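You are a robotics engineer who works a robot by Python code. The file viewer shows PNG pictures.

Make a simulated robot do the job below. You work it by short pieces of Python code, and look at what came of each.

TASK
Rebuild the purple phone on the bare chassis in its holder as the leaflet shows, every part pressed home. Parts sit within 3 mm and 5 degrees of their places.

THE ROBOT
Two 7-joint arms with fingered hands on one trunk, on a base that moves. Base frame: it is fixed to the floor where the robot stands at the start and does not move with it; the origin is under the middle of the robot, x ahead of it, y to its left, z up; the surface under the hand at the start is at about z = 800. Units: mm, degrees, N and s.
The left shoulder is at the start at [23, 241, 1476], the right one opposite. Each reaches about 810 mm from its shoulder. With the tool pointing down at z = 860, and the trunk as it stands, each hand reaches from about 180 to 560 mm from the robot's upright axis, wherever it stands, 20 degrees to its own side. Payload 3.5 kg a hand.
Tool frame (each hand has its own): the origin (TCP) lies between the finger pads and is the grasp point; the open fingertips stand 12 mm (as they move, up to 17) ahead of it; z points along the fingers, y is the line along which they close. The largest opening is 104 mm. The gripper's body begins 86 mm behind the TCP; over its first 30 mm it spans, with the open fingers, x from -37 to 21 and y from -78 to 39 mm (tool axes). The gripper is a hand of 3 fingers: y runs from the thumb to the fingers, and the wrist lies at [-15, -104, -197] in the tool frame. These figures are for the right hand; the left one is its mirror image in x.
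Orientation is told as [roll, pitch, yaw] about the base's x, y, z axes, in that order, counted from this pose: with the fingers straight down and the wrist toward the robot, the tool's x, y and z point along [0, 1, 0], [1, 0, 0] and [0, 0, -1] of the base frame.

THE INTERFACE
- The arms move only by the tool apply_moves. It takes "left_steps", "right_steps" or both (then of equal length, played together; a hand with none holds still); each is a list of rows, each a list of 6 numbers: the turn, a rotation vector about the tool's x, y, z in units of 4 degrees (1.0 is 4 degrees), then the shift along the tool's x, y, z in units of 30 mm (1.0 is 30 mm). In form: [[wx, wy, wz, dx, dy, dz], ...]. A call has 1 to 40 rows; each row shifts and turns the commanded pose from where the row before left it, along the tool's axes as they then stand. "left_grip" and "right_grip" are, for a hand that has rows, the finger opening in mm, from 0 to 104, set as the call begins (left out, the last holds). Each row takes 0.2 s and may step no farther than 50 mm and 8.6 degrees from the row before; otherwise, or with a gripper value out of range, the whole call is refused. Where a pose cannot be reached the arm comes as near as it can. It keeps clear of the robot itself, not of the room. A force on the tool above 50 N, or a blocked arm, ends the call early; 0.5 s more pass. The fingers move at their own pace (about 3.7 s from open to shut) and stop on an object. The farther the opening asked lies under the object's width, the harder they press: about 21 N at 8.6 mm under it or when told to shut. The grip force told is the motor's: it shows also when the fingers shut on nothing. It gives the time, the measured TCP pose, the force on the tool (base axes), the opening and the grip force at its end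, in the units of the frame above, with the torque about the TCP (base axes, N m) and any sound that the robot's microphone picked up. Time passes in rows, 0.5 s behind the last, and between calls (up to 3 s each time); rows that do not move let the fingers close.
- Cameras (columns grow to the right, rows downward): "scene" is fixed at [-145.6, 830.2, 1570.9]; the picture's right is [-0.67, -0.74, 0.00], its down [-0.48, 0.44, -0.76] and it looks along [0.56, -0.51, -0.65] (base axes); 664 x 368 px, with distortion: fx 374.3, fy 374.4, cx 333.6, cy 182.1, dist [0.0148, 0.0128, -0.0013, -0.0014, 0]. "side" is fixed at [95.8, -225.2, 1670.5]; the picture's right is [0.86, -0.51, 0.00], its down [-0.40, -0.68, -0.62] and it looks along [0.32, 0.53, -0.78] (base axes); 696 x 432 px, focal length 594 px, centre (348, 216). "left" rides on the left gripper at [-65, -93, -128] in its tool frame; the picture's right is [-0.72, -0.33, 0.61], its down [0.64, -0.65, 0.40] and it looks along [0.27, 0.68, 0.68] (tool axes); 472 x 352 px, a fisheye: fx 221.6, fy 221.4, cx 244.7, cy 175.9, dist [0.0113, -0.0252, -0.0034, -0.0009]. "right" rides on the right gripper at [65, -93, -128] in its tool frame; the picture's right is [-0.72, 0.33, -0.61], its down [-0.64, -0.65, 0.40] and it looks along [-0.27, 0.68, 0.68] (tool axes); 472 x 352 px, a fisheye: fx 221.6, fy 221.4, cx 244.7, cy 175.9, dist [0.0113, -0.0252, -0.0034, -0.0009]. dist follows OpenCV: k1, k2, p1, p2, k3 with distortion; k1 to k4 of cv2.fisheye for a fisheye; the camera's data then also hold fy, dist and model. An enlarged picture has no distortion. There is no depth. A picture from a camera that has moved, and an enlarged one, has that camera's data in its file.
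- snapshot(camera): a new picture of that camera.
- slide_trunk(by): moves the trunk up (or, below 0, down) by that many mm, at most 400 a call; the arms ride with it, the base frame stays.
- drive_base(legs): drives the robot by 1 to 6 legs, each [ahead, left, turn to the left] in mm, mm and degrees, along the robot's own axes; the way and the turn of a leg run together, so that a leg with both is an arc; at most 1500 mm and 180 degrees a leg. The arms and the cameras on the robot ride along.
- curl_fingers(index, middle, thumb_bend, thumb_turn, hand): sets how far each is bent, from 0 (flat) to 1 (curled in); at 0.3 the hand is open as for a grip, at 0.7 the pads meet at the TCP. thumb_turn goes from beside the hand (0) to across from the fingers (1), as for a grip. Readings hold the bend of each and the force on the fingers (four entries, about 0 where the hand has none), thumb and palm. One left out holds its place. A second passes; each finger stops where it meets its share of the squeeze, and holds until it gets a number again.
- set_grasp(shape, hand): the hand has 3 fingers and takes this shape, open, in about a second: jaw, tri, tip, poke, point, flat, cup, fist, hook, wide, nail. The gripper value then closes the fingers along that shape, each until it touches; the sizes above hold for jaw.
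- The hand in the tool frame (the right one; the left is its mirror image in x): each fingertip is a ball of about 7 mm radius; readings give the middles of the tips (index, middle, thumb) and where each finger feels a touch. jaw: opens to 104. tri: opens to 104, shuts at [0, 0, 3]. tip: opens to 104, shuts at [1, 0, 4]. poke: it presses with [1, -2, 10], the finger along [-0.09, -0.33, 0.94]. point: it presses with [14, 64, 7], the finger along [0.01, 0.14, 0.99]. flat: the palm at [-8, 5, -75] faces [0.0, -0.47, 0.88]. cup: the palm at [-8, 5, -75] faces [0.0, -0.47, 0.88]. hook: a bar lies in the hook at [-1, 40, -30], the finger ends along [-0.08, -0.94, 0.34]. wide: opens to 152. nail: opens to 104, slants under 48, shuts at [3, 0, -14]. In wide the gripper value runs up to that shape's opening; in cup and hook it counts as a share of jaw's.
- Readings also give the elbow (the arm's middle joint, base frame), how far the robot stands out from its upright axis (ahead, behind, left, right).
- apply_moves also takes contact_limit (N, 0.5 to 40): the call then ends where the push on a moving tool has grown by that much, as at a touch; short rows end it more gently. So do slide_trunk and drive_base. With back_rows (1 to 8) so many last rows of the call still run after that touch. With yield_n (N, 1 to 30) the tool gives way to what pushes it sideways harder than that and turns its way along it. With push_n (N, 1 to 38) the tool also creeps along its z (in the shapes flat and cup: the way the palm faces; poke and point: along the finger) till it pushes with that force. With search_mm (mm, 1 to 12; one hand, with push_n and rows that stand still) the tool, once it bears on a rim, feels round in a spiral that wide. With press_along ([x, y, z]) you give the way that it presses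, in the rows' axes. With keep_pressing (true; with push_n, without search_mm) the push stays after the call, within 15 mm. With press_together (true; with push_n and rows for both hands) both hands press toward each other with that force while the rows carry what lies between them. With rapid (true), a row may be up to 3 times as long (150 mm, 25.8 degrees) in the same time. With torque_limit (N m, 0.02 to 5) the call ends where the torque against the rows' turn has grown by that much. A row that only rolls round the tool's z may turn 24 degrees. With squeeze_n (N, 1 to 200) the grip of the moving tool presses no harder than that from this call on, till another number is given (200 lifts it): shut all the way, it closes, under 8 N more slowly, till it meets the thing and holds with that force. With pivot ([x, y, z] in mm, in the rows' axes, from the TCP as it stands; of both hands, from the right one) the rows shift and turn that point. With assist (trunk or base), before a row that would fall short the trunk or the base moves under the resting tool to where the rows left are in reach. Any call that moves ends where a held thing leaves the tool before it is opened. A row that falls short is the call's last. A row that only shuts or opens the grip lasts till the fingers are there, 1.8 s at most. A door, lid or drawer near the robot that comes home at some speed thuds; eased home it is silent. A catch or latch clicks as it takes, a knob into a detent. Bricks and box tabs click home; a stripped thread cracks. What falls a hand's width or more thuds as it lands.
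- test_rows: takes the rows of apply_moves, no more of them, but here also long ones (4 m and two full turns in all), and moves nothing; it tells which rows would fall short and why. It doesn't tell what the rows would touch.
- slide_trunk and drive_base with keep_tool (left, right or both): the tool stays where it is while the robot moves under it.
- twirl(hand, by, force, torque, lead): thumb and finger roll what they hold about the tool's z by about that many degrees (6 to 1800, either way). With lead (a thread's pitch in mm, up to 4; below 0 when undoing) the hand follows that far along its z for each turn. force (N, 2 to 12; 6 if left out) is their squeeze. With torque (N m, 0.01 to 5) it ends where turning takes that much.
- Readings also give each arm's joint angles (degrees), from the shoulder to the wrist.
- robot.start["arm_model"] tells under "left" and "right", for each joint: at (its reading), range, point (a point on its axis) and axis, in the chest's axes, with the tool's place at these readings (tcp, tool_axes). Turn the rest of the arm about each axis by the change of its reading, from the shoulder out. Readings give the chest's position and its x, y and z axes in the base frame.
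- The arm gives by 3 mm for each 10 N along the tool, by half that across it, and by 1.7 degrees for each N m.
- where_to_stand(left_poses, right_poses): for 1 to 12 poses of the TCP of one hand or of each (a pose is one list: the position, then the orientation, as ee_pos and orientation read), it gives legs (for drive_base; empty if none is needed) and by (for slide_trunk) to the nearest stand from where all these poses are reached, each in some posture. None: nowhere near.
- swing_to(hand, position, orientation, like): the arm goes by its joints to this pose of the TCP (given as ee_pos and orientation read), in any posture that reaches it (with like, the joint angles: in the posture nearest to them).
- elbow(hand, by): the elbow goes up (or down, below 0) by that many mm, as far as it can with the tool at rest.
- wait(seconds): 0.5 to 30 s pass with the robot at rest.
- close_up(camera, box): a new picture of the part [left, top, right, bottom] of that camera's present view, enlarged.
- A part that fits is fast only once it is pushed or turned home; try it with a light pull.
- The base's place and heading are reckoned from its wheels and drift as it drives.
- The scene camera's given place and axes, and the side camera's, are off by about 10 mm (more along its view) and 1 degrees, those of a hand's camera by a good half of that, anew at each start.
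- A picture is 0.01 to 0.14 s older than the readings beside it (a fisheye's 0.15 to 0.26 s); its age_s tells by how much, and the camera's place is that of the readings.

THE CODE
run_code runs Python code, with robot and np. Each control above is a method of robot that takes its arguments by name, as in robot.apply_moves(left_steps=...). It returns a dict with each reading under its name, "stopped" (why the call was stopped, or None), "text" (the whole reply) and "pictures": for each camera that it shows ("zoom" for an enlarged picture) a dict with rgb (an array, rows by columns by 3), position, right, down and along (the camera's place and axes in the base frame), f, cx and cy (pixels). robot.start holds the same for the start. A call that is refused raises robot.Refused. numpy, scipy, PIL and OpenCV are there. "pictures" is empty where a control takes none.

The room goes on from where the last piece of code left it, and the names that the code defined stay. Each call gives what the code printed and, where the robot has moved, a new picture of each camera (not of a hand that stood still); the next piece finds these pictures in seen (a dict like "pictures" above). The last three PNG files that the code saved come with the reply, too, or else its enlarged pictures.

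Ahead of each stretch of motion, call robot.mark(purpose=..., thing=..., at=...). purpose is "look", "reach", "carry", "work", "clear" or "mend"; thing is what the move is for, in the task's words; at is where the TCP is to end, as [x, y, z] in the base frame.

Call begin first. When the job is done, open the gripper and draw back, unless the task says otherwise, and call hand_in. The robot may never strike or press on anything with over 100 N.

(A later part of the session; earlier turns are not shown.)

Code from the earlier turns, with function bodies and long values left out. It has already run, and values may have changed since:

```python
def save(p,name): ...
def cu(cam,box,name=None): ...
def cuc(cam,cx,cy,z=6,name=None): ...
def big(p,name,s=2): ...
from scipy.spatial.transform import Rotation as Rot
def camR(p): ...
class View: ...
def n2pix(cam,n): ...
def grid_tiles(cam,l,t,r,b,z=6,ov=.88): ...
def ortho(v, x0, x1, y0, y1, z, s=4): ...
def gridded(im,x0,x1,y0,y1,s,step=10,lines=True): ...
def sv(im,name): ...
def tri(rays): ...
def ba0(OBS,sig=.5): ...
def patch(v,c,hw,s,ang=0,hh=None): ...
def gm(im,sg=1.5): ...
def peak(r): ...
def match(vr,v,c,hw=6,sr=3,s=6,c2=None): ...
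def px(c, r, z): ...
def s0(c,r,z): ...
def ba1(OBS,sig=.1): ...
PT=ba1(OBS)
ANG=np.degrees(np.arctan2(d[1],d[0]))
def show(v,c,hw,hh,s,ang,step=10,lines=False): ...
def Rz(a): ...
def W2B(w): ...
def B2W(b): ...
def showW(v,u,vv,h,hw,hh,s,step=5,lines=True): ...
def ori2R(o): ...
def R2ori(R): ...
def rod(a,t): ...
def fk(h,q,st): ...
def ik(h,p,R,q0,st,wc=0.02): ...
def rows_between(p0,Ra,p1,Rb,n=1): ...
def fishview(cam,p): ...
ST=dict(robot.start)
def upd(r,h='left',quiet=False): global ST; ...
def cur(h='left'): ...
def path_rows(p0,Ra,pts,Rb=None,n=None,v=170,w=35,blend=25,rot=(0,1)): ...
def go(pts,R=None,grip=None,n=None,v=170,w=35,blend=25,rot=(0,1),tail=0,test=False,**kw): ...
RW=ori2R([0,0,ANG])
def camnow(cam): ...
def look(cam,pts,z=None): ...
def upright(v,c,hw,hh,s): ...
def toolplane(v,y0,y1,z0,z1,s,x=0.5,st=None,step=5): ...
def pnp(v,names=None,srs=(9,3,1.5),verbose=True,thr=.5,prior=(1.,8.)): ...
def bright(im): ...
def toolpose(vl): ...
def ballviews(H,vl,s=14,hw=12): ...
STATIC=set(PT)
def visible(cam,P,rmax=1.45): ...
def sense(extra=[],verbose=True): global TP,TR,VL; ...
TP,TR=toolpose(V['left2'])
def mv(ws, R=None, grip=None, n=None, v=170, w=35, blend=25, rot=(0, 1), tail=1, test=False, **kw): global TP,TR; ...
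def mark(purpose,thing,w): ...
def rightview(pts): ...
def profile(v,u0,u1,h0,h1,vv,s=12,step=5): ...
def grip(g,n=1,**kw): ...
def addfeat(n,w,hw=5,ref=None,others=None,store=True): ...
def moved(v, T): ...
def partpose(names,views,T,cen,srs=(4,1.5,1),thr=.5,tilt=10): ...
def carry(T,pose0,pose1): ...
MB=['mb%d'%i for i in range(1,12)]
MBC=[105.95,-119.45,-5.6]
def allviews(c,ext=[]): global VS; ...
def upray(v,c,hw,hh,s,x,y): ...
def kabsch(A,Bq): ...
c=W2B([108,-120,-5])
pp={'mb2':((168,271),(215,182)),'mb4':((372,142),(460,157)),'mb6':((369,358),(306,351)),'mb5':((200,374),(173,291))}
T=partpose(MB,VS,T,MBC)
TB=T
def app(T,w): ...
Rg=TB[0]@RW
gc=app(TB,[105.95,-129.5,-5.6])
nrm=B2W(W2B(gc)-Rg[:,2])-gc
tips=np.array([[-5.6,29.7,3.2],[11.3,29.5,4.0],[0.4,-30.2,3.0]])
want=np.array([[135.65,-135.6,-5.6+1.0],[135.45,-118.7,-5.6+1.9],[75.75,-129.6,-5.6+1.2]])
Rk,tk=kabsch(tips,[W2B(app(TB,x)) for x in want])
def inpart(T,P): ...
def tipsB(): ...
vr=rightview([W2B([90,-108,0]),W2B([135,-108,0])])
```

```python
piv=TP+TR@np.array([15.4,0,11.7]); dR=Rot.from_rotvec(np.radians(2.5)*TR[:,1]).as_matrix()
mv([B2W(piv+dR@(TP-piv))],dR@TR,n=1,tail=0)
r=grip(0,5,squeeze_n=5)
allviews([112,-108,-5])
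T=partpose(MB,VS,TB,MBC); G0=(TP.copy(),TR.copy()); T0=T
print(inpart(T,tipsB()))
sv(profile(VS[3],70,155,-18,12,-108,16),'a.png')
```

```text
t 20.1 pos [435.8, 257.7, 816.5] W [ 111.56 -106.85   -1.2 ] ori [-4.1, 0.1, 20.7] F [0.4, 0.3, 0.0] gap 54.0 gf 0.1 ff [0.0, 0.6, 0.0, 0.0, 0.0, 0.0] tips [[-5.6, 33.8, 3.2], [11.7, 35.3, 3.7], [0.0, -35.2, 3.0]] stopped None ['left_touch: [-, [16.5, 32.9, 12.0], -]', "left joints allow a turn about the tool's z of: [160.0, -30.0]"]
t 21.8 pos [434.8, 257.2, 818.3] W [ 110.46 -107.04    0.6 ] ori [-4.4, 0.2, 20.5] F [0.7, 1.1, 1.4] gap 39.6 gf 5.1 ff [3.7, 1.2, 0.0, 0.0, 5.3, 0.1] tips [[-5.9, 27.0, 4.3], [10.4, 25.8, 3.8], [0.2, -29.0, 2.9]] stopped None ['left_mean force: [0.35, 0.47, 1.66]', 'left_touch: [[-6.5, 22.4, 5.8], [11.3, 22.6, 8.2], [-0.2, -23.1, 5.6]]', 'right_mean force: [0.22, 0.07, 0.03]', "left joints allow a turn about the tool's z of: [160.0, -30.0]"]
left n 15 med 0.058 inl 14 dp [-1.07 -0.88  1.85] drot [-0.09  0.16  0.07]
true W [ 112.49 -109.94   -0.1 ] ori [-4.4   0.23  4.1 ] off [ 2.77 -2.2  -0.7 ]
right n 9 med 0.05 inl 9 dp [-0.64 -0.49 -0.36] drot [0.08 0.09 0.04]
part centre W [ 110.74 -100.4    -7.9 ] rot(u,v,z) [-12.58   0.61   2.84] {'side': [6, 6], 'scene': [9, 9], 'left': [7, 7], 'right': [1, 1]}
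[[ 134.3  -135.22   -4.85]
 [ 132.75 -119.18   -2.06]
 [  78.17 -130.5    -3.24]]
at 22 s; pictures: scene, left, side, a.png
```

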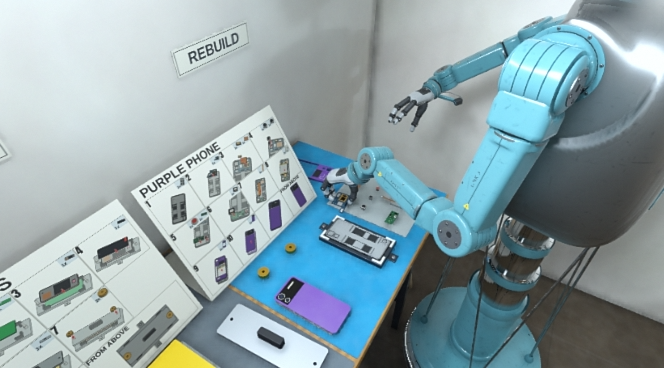

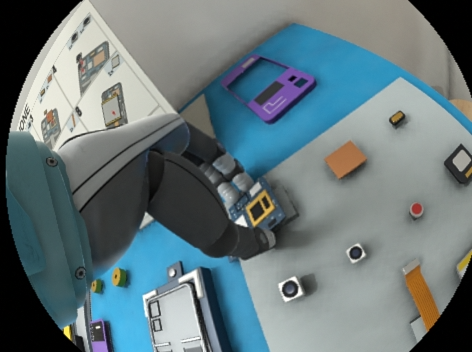

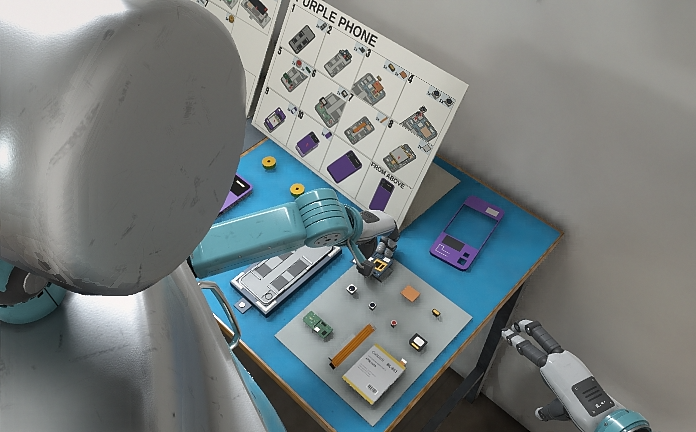

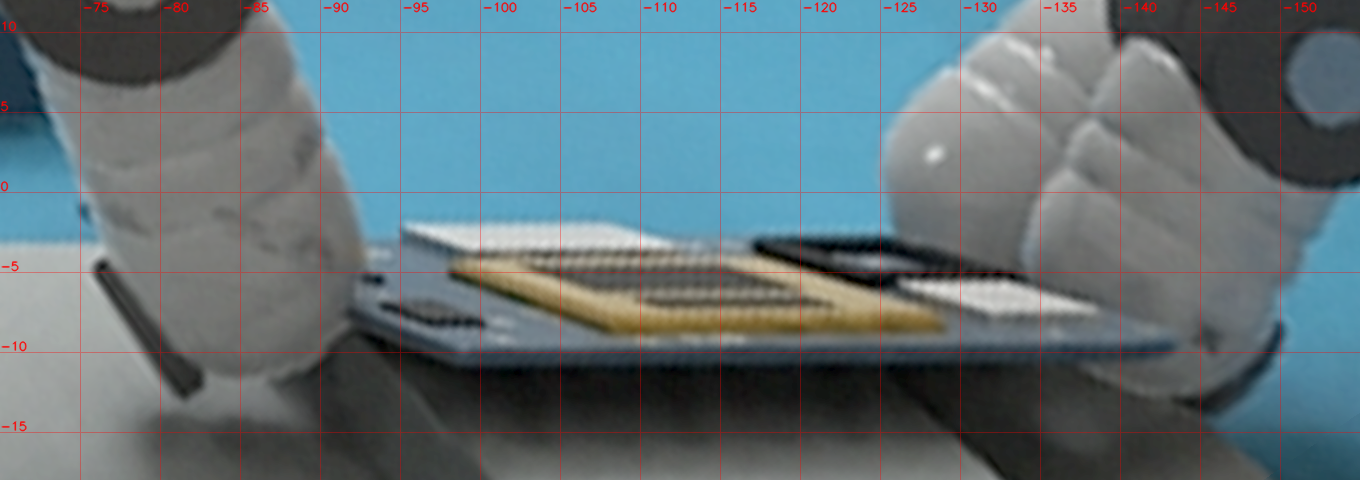

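```python
def toolfor(T,cen,dest,yaw=0):
    # tool pose that puts the held part (now at T) level with its point cen at dest
    Rd=Rz(yaw); td=W2B(dest)-Rd@W2B(cen); dR=Rd@T[0].T
    return dR@(TP-T[1])+td, dR@TR
c=app(T,MBC); p1,R1=toolfor(T,MBC,[c[0]-1,c[1],1.0])
mark('carry','main board',B2W(p1))
mv([B2W(p1)],R1,n=4,rot=(.2,1),tail=2)
allviews([110,-105,2])
T=partpose(MB,VS,carry(T0,G0,(TP,TR)),MBC); G0=(TP.copy(),TR.copy()); T0=T
print(inpart(T,tipsB()))
sv(profile(VS[3],70,155,-15,15,-108,16),'a.png')
```

```text
t 23.3 pos [434.6, 254.8, 822.8] W [ 109.58 -109.28    5.1 ] ori [8.4, -0.5, 17.5] F [-0.1, -0.1, 1.3] gap 30.9 gf 4.9 ff [1.9, 0.2, 0.0, 0.1, 1.5, 0.0] tips [[-6.4, 20.5, 3.8], [12.3, 21.7, 3.9], [0.1, -22.3, 2.8]] stopped None ['left_mean force: [-0.19, -0.09, 1.33]', 'left_touch: [[-7.4, 21.5, 11.0], -, [0.0, -24.3, 10.7]]', 'right_mean force: [0.11, -0.34, -0.1]', "left joints allow a turn about the tool's z of: [160.0, -40.0]"]
left n 15 med 0.073 inl 13 dp [-0.92 -2.32  1.74] drot [0.15 0.07 0.08]
true W [ 111.85 -111.65    4.59] ori [ 8.36 -0.51  1.14] off [ 2.84 -1.62 -0.51]
right n 8 med 0.059 inl 8 dp [-0.64 -0.25 -0.51] drot [0.09 0.1  0.02]
part centre W [110.31 -99.93  -5.7 ] rot(u,v,z) [-0.12 -0.07 -0.34] {'side': [4, 4], 'scene': [8, 8], 'left': [5, 5], 'right': [5, 5]}
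[[ 128.25 -136.42    0.13]
 [ 128.95 -117.89    2.79]
 [  85.29 -131.25    1.74]]
at 23 s; pictures: scene, left, side, a.png
```

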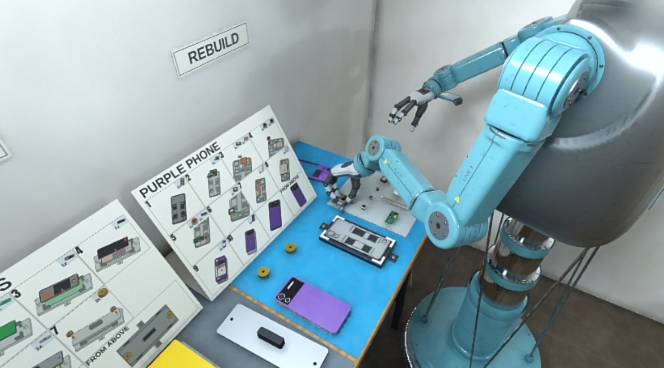

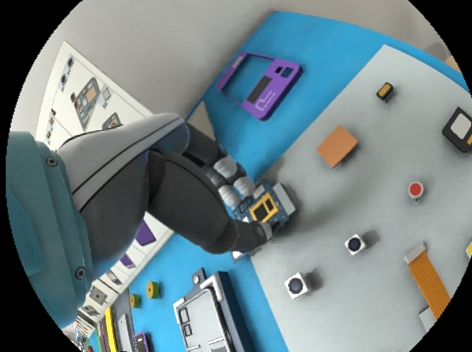

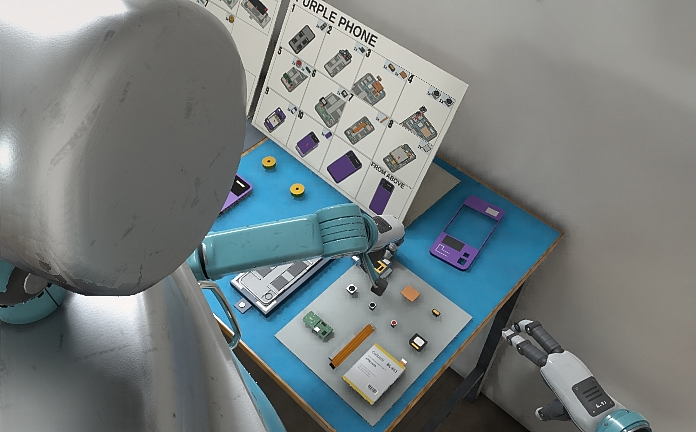

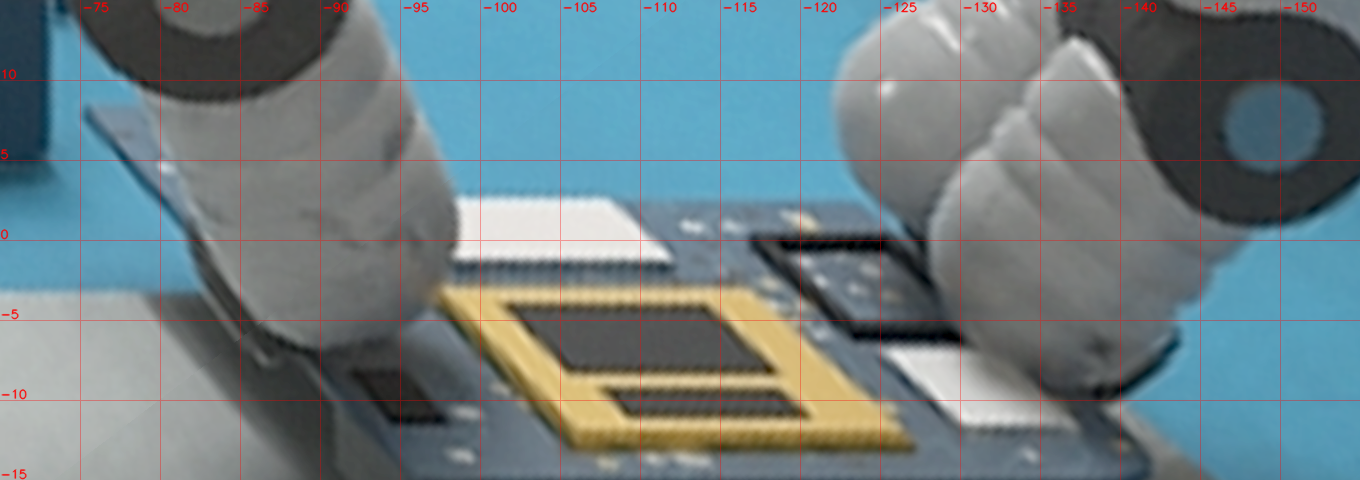

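```python
w=B2W(TP); tgt=w+[-3,-17,-1.2]
mark('mend','main board',tgt)
mv([w+[0,0,-1.2],tgt],grip=31,n=8,blend=.5,tail=1)
allviews([107,-120,-5])
T=partpose(MB,VS,(T[0],T[1]+Rz(ANG)@[-3,-15,0]),MBC,srs=(8,2,1))
print(inpart(T,tipsB()))
sv(profile(VS[3],70,155,-15,15,-128,16),'a.png')
```

```text
t 25.6 pos [437.0, 238.7, 822.4] W [ 107.28 -125.4     4.7 ] ori [8.4, -0.6, 17.6] F [-0.1, 0.4, 3.9] gap 34.3 gf 5.4 ff [3.6, 0.1, 0.0, 0.0, 0.9, 0.0] tips [[-5.9, 23.3, 4.5], [11.5, 23.7, 3.3], [0.0, -23.3, 2.8]] stopped None ['left_touch: [[-6.8, 22.7, 9.4], -, [-0.8, -24.3, 10.6]]', "left joints allow a turn about the tool's z of: [160.0, -50.0]"]
left n 14 med 0.092 inl 12 dp [-2.29 -0.83  1.58] drot [-0.01 -0.02  0.02]
true W [ 108.41 -128.68    4.31] ori [ 8.28 -0.73  1.17] off [ 2.02 -2.82 -0.38]
right n 10 med 0.041 inl 10 dp [-0.85 -0.58 -0.35] drot [0.09 0.07 0.03]
part centre W [ 107.38 -113.83   -5.48] rot(u,v,z) [0.36 0.71 0.14] {'side': [3, 3], 'scene': [8, 8], 'left': [7, 7], 'right': [7, 7]}
[[ 130.34 -139.04   -0.38]
 [ 130.34 -121.97    3.21]
 [  83.6  -134.28    0.94]]
at 26 s; pictures: scene, left, side, a.png
```

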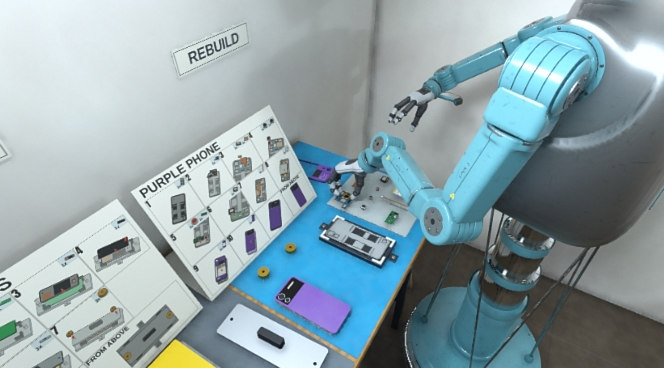

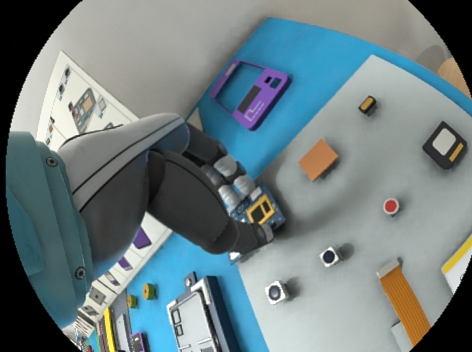

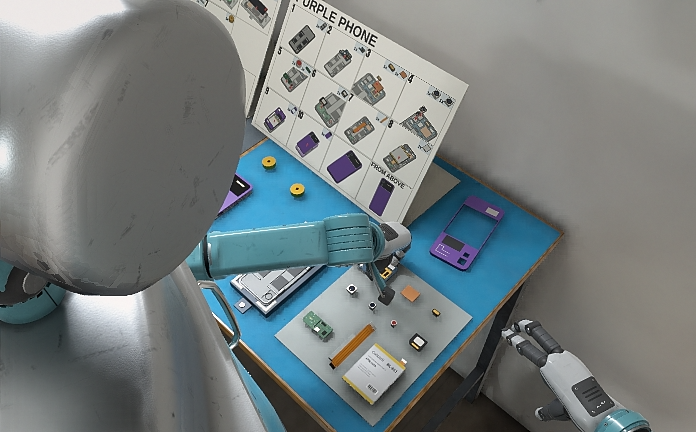

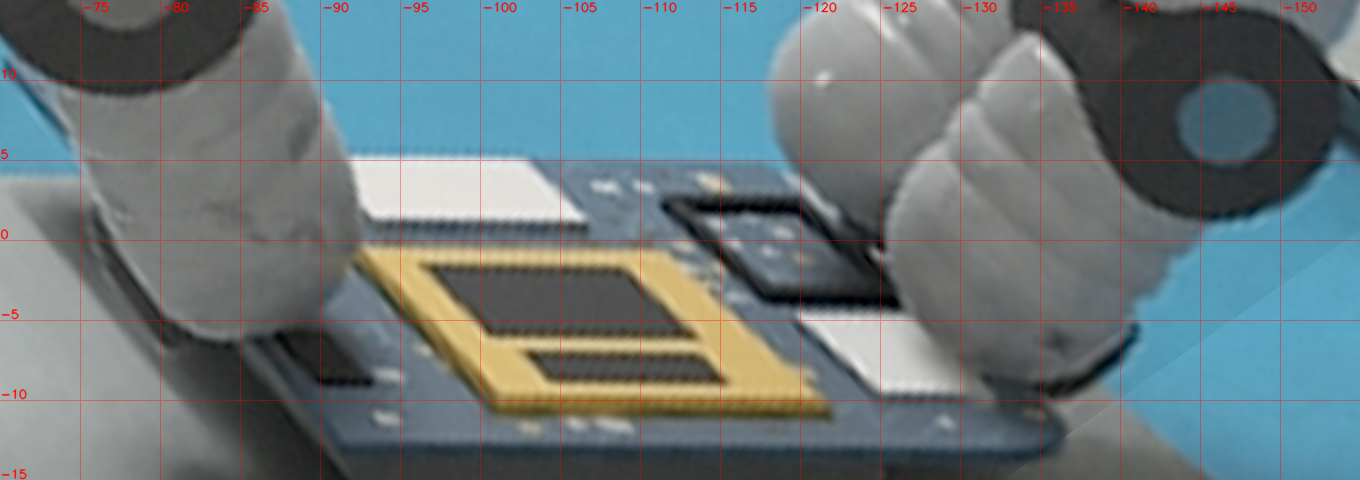

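```python
w=B2W(TP)
mark('mend','main board',[107.4,-116.5,-17])
mv([[107.4,-120,14]],RW,n=4,rot=(.2,1),tail=0)
r=upd(robot.set_grasp(shape='nail',hand='left'))
mv([[107.4,-116.5,-4]],grip=48,n=9,tail=2)
allviews([107,-115,-5])
T=partpose(MB,VS,T,MBC); TB=T
print(inpart(T,tipsB()))
sv(profile(VS[3],66,146,-15,20,-117,16),'a.png')
```

```text
t 26.7 pos [432.6, 244.2, 830.2] W [ 104.64 -118.87   12.5 ] ori [0.2, 0.1, 16.4] F [-0.4, 0.4, -1.1] gap 29.0 gf 0.1 ff [0.0, 0.0, 0.1, 0.0, 0.0, 0.0] tips [[-5.6, 21.8, 3.6], [10.3, 22.0, 4.7], [-0.4, -23.3, 2.9]] stopped stopped in row 4 (left hand): the held thing left the tool; the commanded pose is now the measured one ["left joints allow a turn about the tool's z of: [210.0, -50.0]", 'stopped in row 4 (left hand): the held thing left the tool; the commanded pose is now the measured one']
t 27.6 pos [432.6, 244.3, 830.2] W [ 104.66 -118.77   12.5 ] ori [0.2, 0.0, 16.4] F [-0.2, -0.1, 0.8] gap 92.4 gf 0.0 ff [0.0, 0.0, 0.0, 0.0, 0.0, 0.1] tips [[0.3, 56.1, 3.4], [7.9, -4.0, -44.8], [-1.6, -57.1, 2.4]] stopped None []
t 31.8 pos [431.8, 250.8, 815.4] W [ 105.76 -112.31   -2.3 ] ori [0.2, 0.0, 16.4] F [0.2, -0.3, 0.6] gap 47.6 gf 0.2 ff [0.1, 0.1, 0.0, 0.0, 0.0, 0.1] tips [[-0.5, 30.4, -14.1], [8.5, -4.4, -47.4], [-0.9, -31.8, -14.6]] stopped None ['left_mean force: [-0.26, 0.27, -0.42]', 'right_mean force: [-0.13, 0.32, -0.44]', "left joints allow a turn about the tool's z of: [160.0, -50.0]"]
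left n 15 med 0.045 inl 13 dp [-1.29 -0.3   1.34] drot [-0.04  0.01  0.07]
true W [ 108.25 -116.23   -3.02] ori [ 0.14 -0.    0.  ] off [ 3.5  -3.04 -0.71]
right n 10 med 0.077 inl 10 dp [-0.49 -0.44 -0.33] drot [0.06 0.1  0.04]
part centre W [ 104.98 -111.09   -5.67] rot(u,v,z) [-0.03 -0.11 -1.99] {'side': [7, 7], 'scene': [7, 7], 'left': [5, 5], 'right': [9, 9]}
[[ 139.83 -123.96   11.09]
 [ 104.8  -116.27   44.48]
 [  77.68 -126.52   11.7 ]]
at 32 s; pictures: scene, left, side, a.png
```

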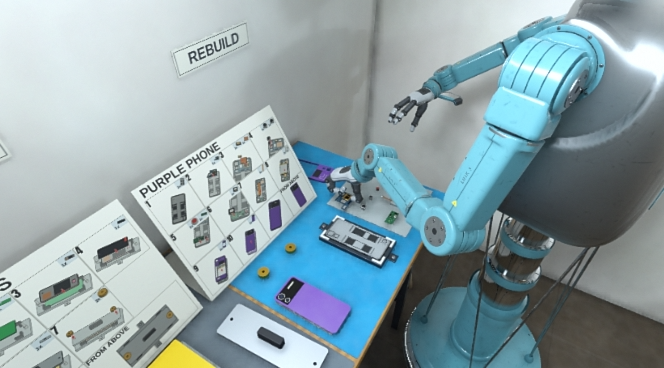

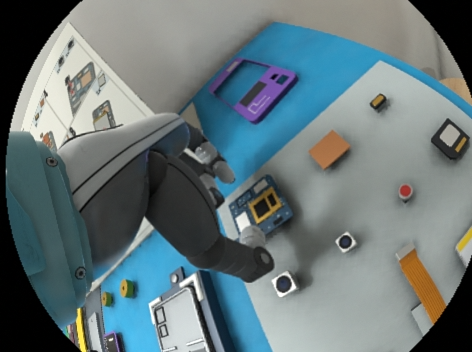

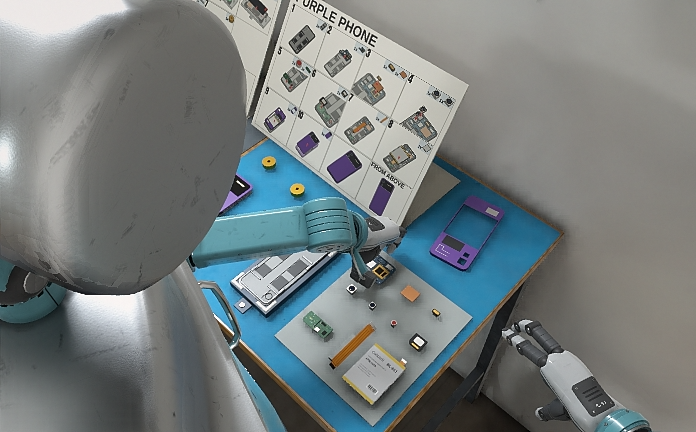

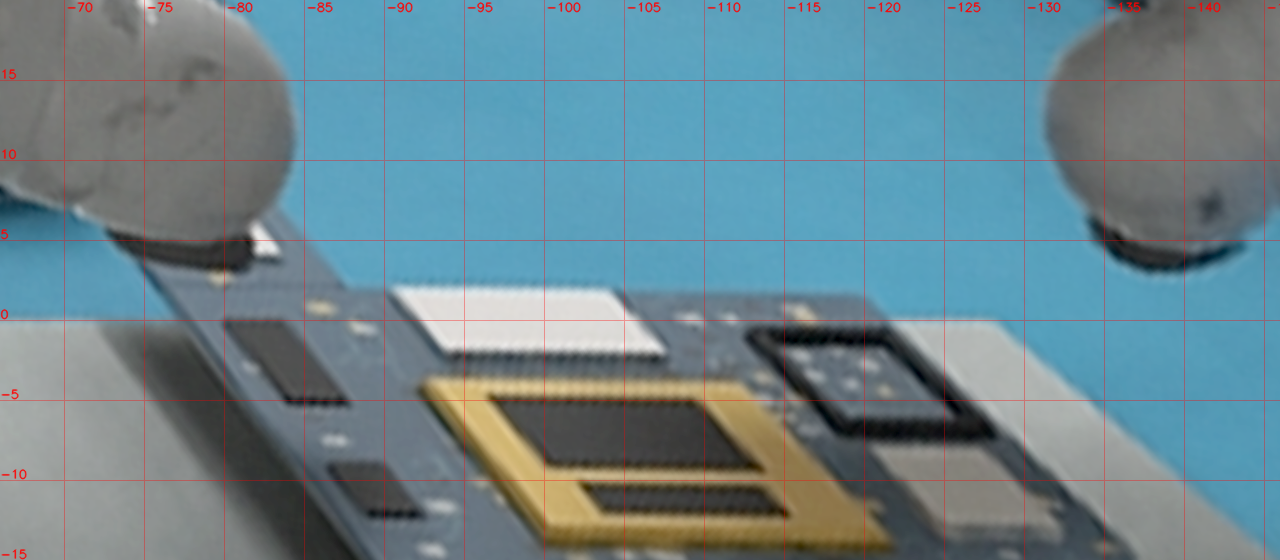

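```python
g=app(TB,[105.95+.35,-123.6,0]); g[2]=-17.2
mark('mend','main board',g)
mv([g+[0,0,6],g],ori2R([0,0,ANG-2]),n=4,blend=5,tail=1)
sense()
if abs(B2W(TP)[2]-g[2])<.7:
    r=grip(0,5,squeeze_n=7)
allviews([105,-115,-5])
T=partpose(MB,VS,TB,MBC); G0=(TP.copy(),TR.copy()); T0=T
print(inpart(T,tipsB()))
sv(profile(VS[3],66,146,-15,20,-116,16),'a.png')
sv(upright(VL,W2B([105,-116,-3]),35,25,16),'b.png')
```

```text
t 33.0 pos [428.6, 251.1, 801.0] W [ 102.78 -111.11  -16.7 ] ori [0.3, 0.1, 14.7] F [1.0, 1.0, 2.3] gap 47.7 gf 0.1 ff [0.0, 0.0, 0.1, 0.0, 1.9, 0.0] tips [[-0.5, 30.4, -14.1], [8.5, -4.4, -47.4], [-0.3, -30.5, -14.1]] stopped None ['left_touch: [-, -, [0.7, -54.6, -13.5]]', "left joints allow a turn about the tool's z of: [150.0, -50.0]"]
left n 14 med 0.098 inl 12 dp [-0.12 -0.6   0.8 ] drot [ 0.   -0.07  0.05]
true W [ 105.39 -113.9   -17.63] ori [ 0.22 -0.02 -1.75] off [ 3.3  -1.92 -0.93]
t 34.8 pos [429.0, 250.7, 801.2] W [ 103.05 -111.61  -16.5 ] ori [0.2, 0.1, 14.7] F [-0.6, -0.1, 3.3] gap 40.8 gf 5.1 ff [4.0, 0.0, 0.1, 0.1, 4.8, 0.1] tips [[-2.0, 26.5, -14.0], [9.3, -4.0, -54.5], [-1.6, -28.2, -14.8]] stopped None ['left_mean force: [0.39, 0.45, 3.05]', 'left_touch: [[-2.5, 23.5, -11.4], -, [-1.2, -22.7, -11.7]]', 'right_mean force: [-0.04, 0.17, -0.03]', "left joints allow a turn about the tool's z of: [150.0, -50.0]"]
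left n 14 med 0.081 inl 12 dp [-0.58 -0.84  2.26] drot [0.08 0.07 0.05]
true W [ 104.91 -114.09  -16.86] ori [ 0.19 -0.06 -1.7 ] off [ 2.49 -1.85 -0.36]
right n 8 med 0.055 inl 8 dp [-0.37 -0.25 -0.82] drot [0.12 0.1  0.08]
part centre W [ 104.69 -111.26   -5.7 ] rot(u,v,z) [-0.16 -0.13 -2.26] {'side': [7, 7], 'scene': [6, 6], 'left': [7, 7], 'right': [7, 8]}
[[ 132.79 -124.07   -2.81]
 [ 102.23 -113.31   37.8 ]
 [  78.09 -124.2    -1.94]]
at 35 s; pictures: scene, left, side, a.png, b.png
```

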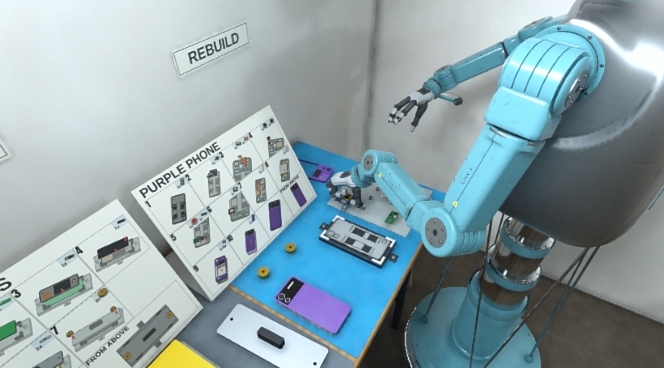

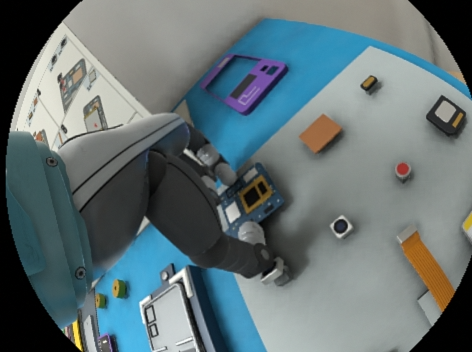

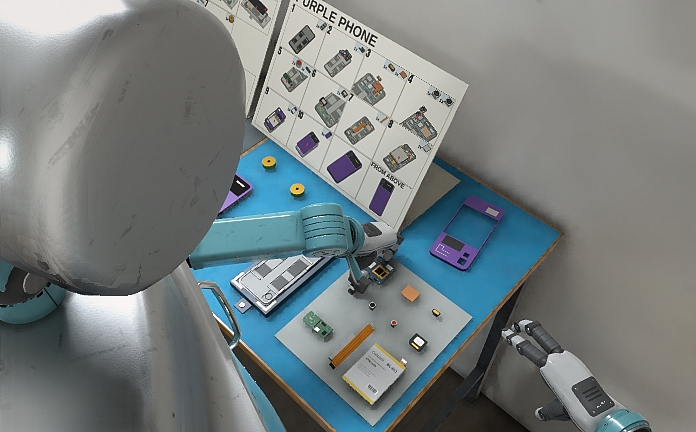

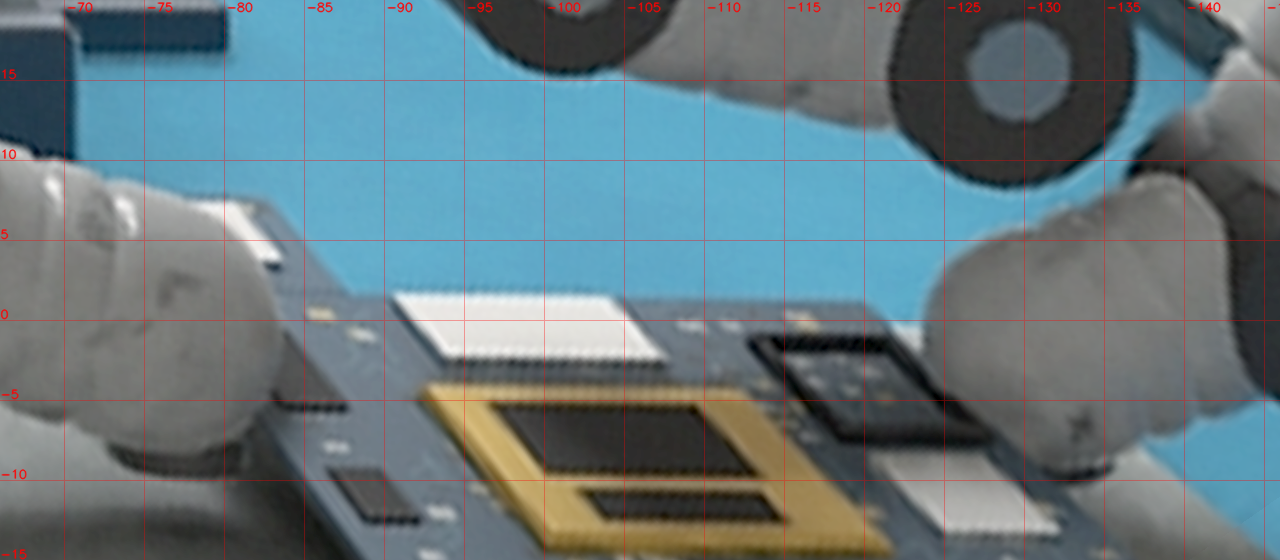

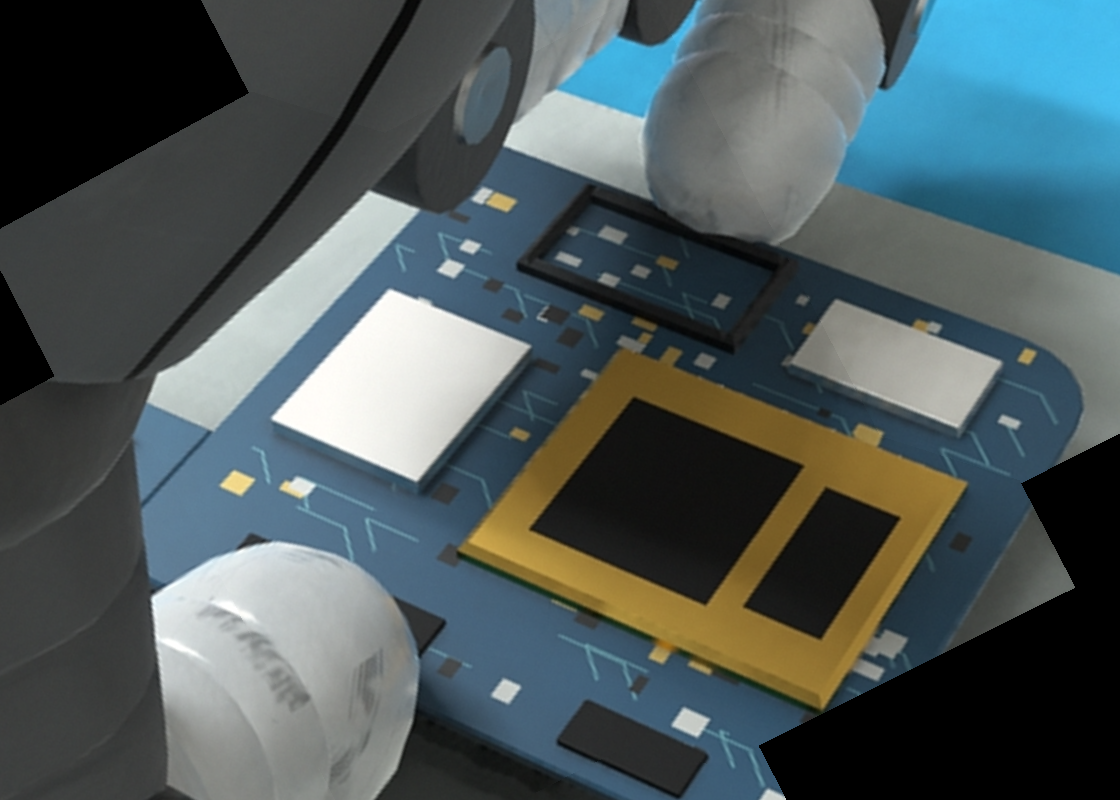

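```python
STATIC.discard('cam')
def quad(c,hw=25,hh=20,s=14,name='a.png',vs=None):
    vs=vs or VS; c=W2B(c); ims=[upright(v,c,hw,hh,s) for v in vs]; ims[3]=bright(ims[3])
    sv(np.vstack([np.hstack(ims[:2]),np.hstack(ims[2:])]),name)
allviews([45,-115,-5]); quad([47,-115,-3])
```

```text
left n 14 med 0.081 inl 12 dp [-0.58 -0.83  2.26] drot [0.08 0.07 0.05]
true W [ 104.9  -114.09  -16.86] ori [ 0.19 -0.06 -1.7 ] off [ 2.49 -1.85 -0.35]
right n 15 med 0.042 inl 15 dp [-0.6  -0.17 -0.4 ] drot [0.06 0.14 0.04]
at 35 s; pictures: a.png
```

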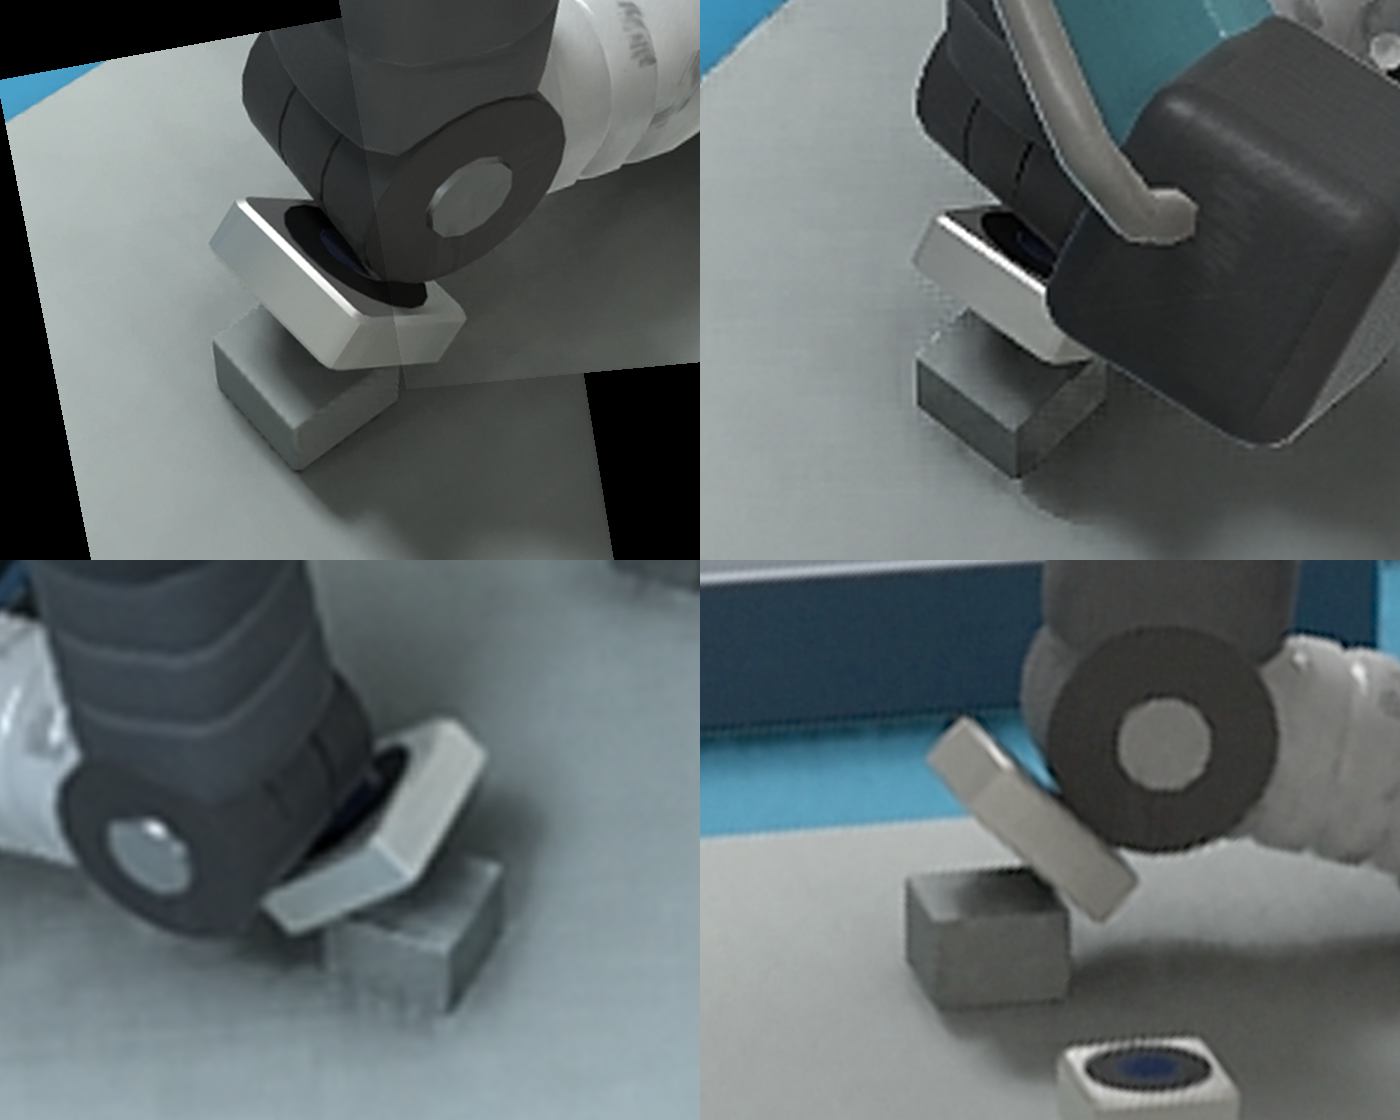

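```python
w=B2W(TP); tgt=w+[-5.5,0,8]
mark('mend','large camera and main board',tgt)
mv([w+[-5,0,1.8],tgt],n=8,blend=2,tail=1)
allviews([100,-115,2],[[45,-115,-5]])
quad([47,-115,-3],name='b.png')
sv(profile(VS[3],60,140,-15,20,-116,16),'a.png')
T=partpose(MB,VS,carry(T0,G0,(TP,TR)),MBC)
print(inpart(T,tipsB()))
```

```text
t 36.7 pos [422.4, 249.3, 808.7] W [  96.32 -111.06   -9.  ] ori [0.2, 0.1, 14.7] F [-0.1, -0.6, 1.3] gap 37.8 gf 5.0 ff [6.3, 0.0, 0.0, 0.1, 5.8, 0.1] tips [[-0.6, 26.4, -13.9], [8.4, -2.7, -54.3], [-2.4, -26.9, -14.7]] stopped None ['left_touch: [[0.2, 23.1, -8.8], -, [-4.1, -23.4, -9.1]]', "left joints allow a turn about the tool's z of: [170.0, -50.0]"]
left n 14 med 0.071 inl 12 dp [-0.3  -2.26  0.84] drot [-0.02  0.12  0.03]
true W [  98.38 -114.25  -10.48] ori [ 0.24  0.03 -1.73] off [ 2.88 -2.47 -1.48]
right n 14 med 0.064 inl 14 dp [-0.49 -0.24 -0.11] drot [0.03 0.16 0.02]
part centre W [  98.38 -112.01   -0.41] rot(u,v,z) [-1.12  0.39 -0.93] {'side': [6, 7], 'scene': [5, 6], 'left': [4, 5], 'right': [1, 1]}
[[ 132.36 -122.8    -1.67]
 [ 103.13 -114.35   38.75]
 [  79.03 -123.87   -1.23]]
at 37 s; pictures: scene, left, side, b.png, a.png
```

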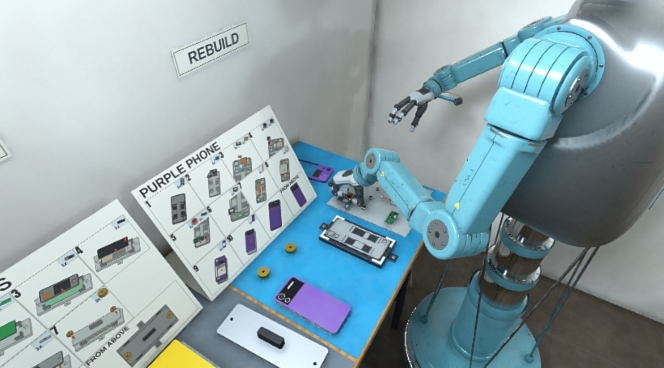

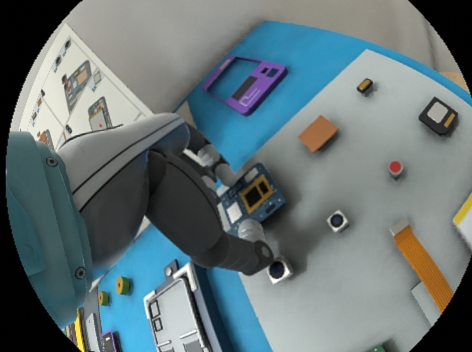

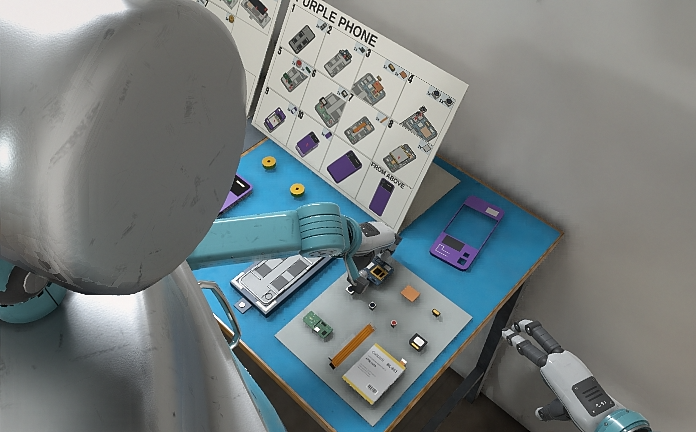

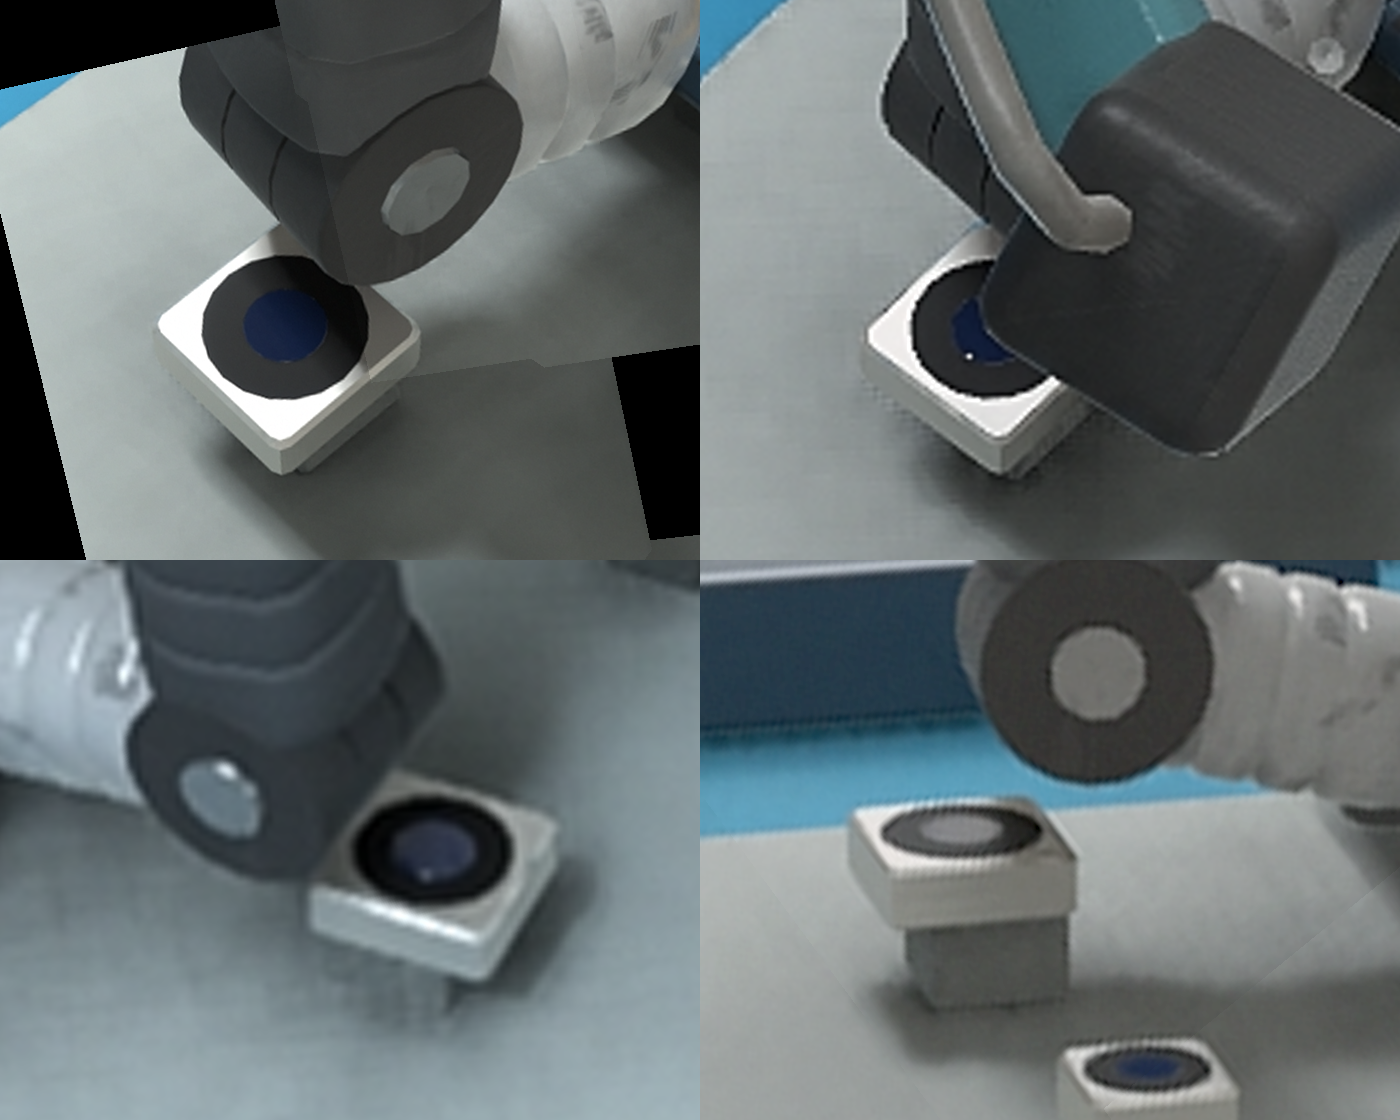

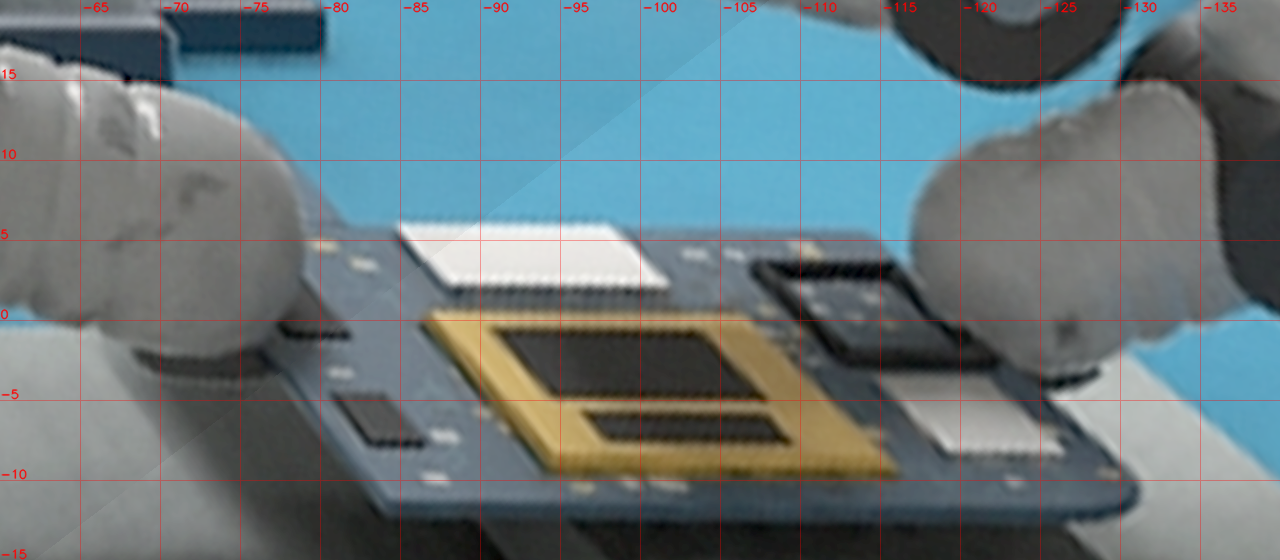

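```python
G0=(TP.copy(),TR.copy()); T0=T
r=upd(robot.wait(seconds=1.0))
allviews([100,-115,2])
T=partpose(MB,VS,carry(T0,G0,(TP,TR)),MBC)
print(inpart(T,tipsB()))
sv(profile(VS[3],60,140,-15,20,-116,16),'a.png')
```

```text
t 37.7 pos [422.2, 249.5, 808.6] W [  96.19 -110.81   -9.1 ] ori [0.3, 0.1, 14.7] F [-0.2, -0.1, 0.3] gap 37.5 gf 5.1 ff [6.3, 0.1, 0.1, 0.1, 5.8, 0.0] tips [[-0.6, 26.4, -13.9], [8.4, -2.7, -54.3], [-2.4, -26.9, -14.7]] stopped None ['left_mean force: [0.12, 0.24, -0.02]', 'left_touch: [[0.1, 22.5, -9.0], -, [-3.7, -23.2, -8.5]]', 'right_mean force: [-0.14, 0.0, 0.11]']
left n 14 med 0.079 inl 12 dp [-0.37 -2.35  1.88] drot [-0.05  0.07  0.02]
true W [  98.38 -114.16   -9.53] ori [ 0.22  0.02 -1.73] off [ 3.06 -2.58 -0.43]
right n 10 med 0.07 inl 10 dp [-0.68 -0.18 -0.39] drot [0.07 0.12 0.02]
part centre W [  97.93 -111.58    0.21] rot(u,v,z) [-0.2  -0.31 -0.83] {'side': [7, 7], 'scene': [6, 6], 'left': [6, 6], 'right': [7, 7]}
[[ 132.85 -123.11   -1.6 ]
 [ 104.12 -113.95   39.03]
 [  79.53 -124.08   -0.51]]
at 38 s; pictures: scene, side, a.png
```

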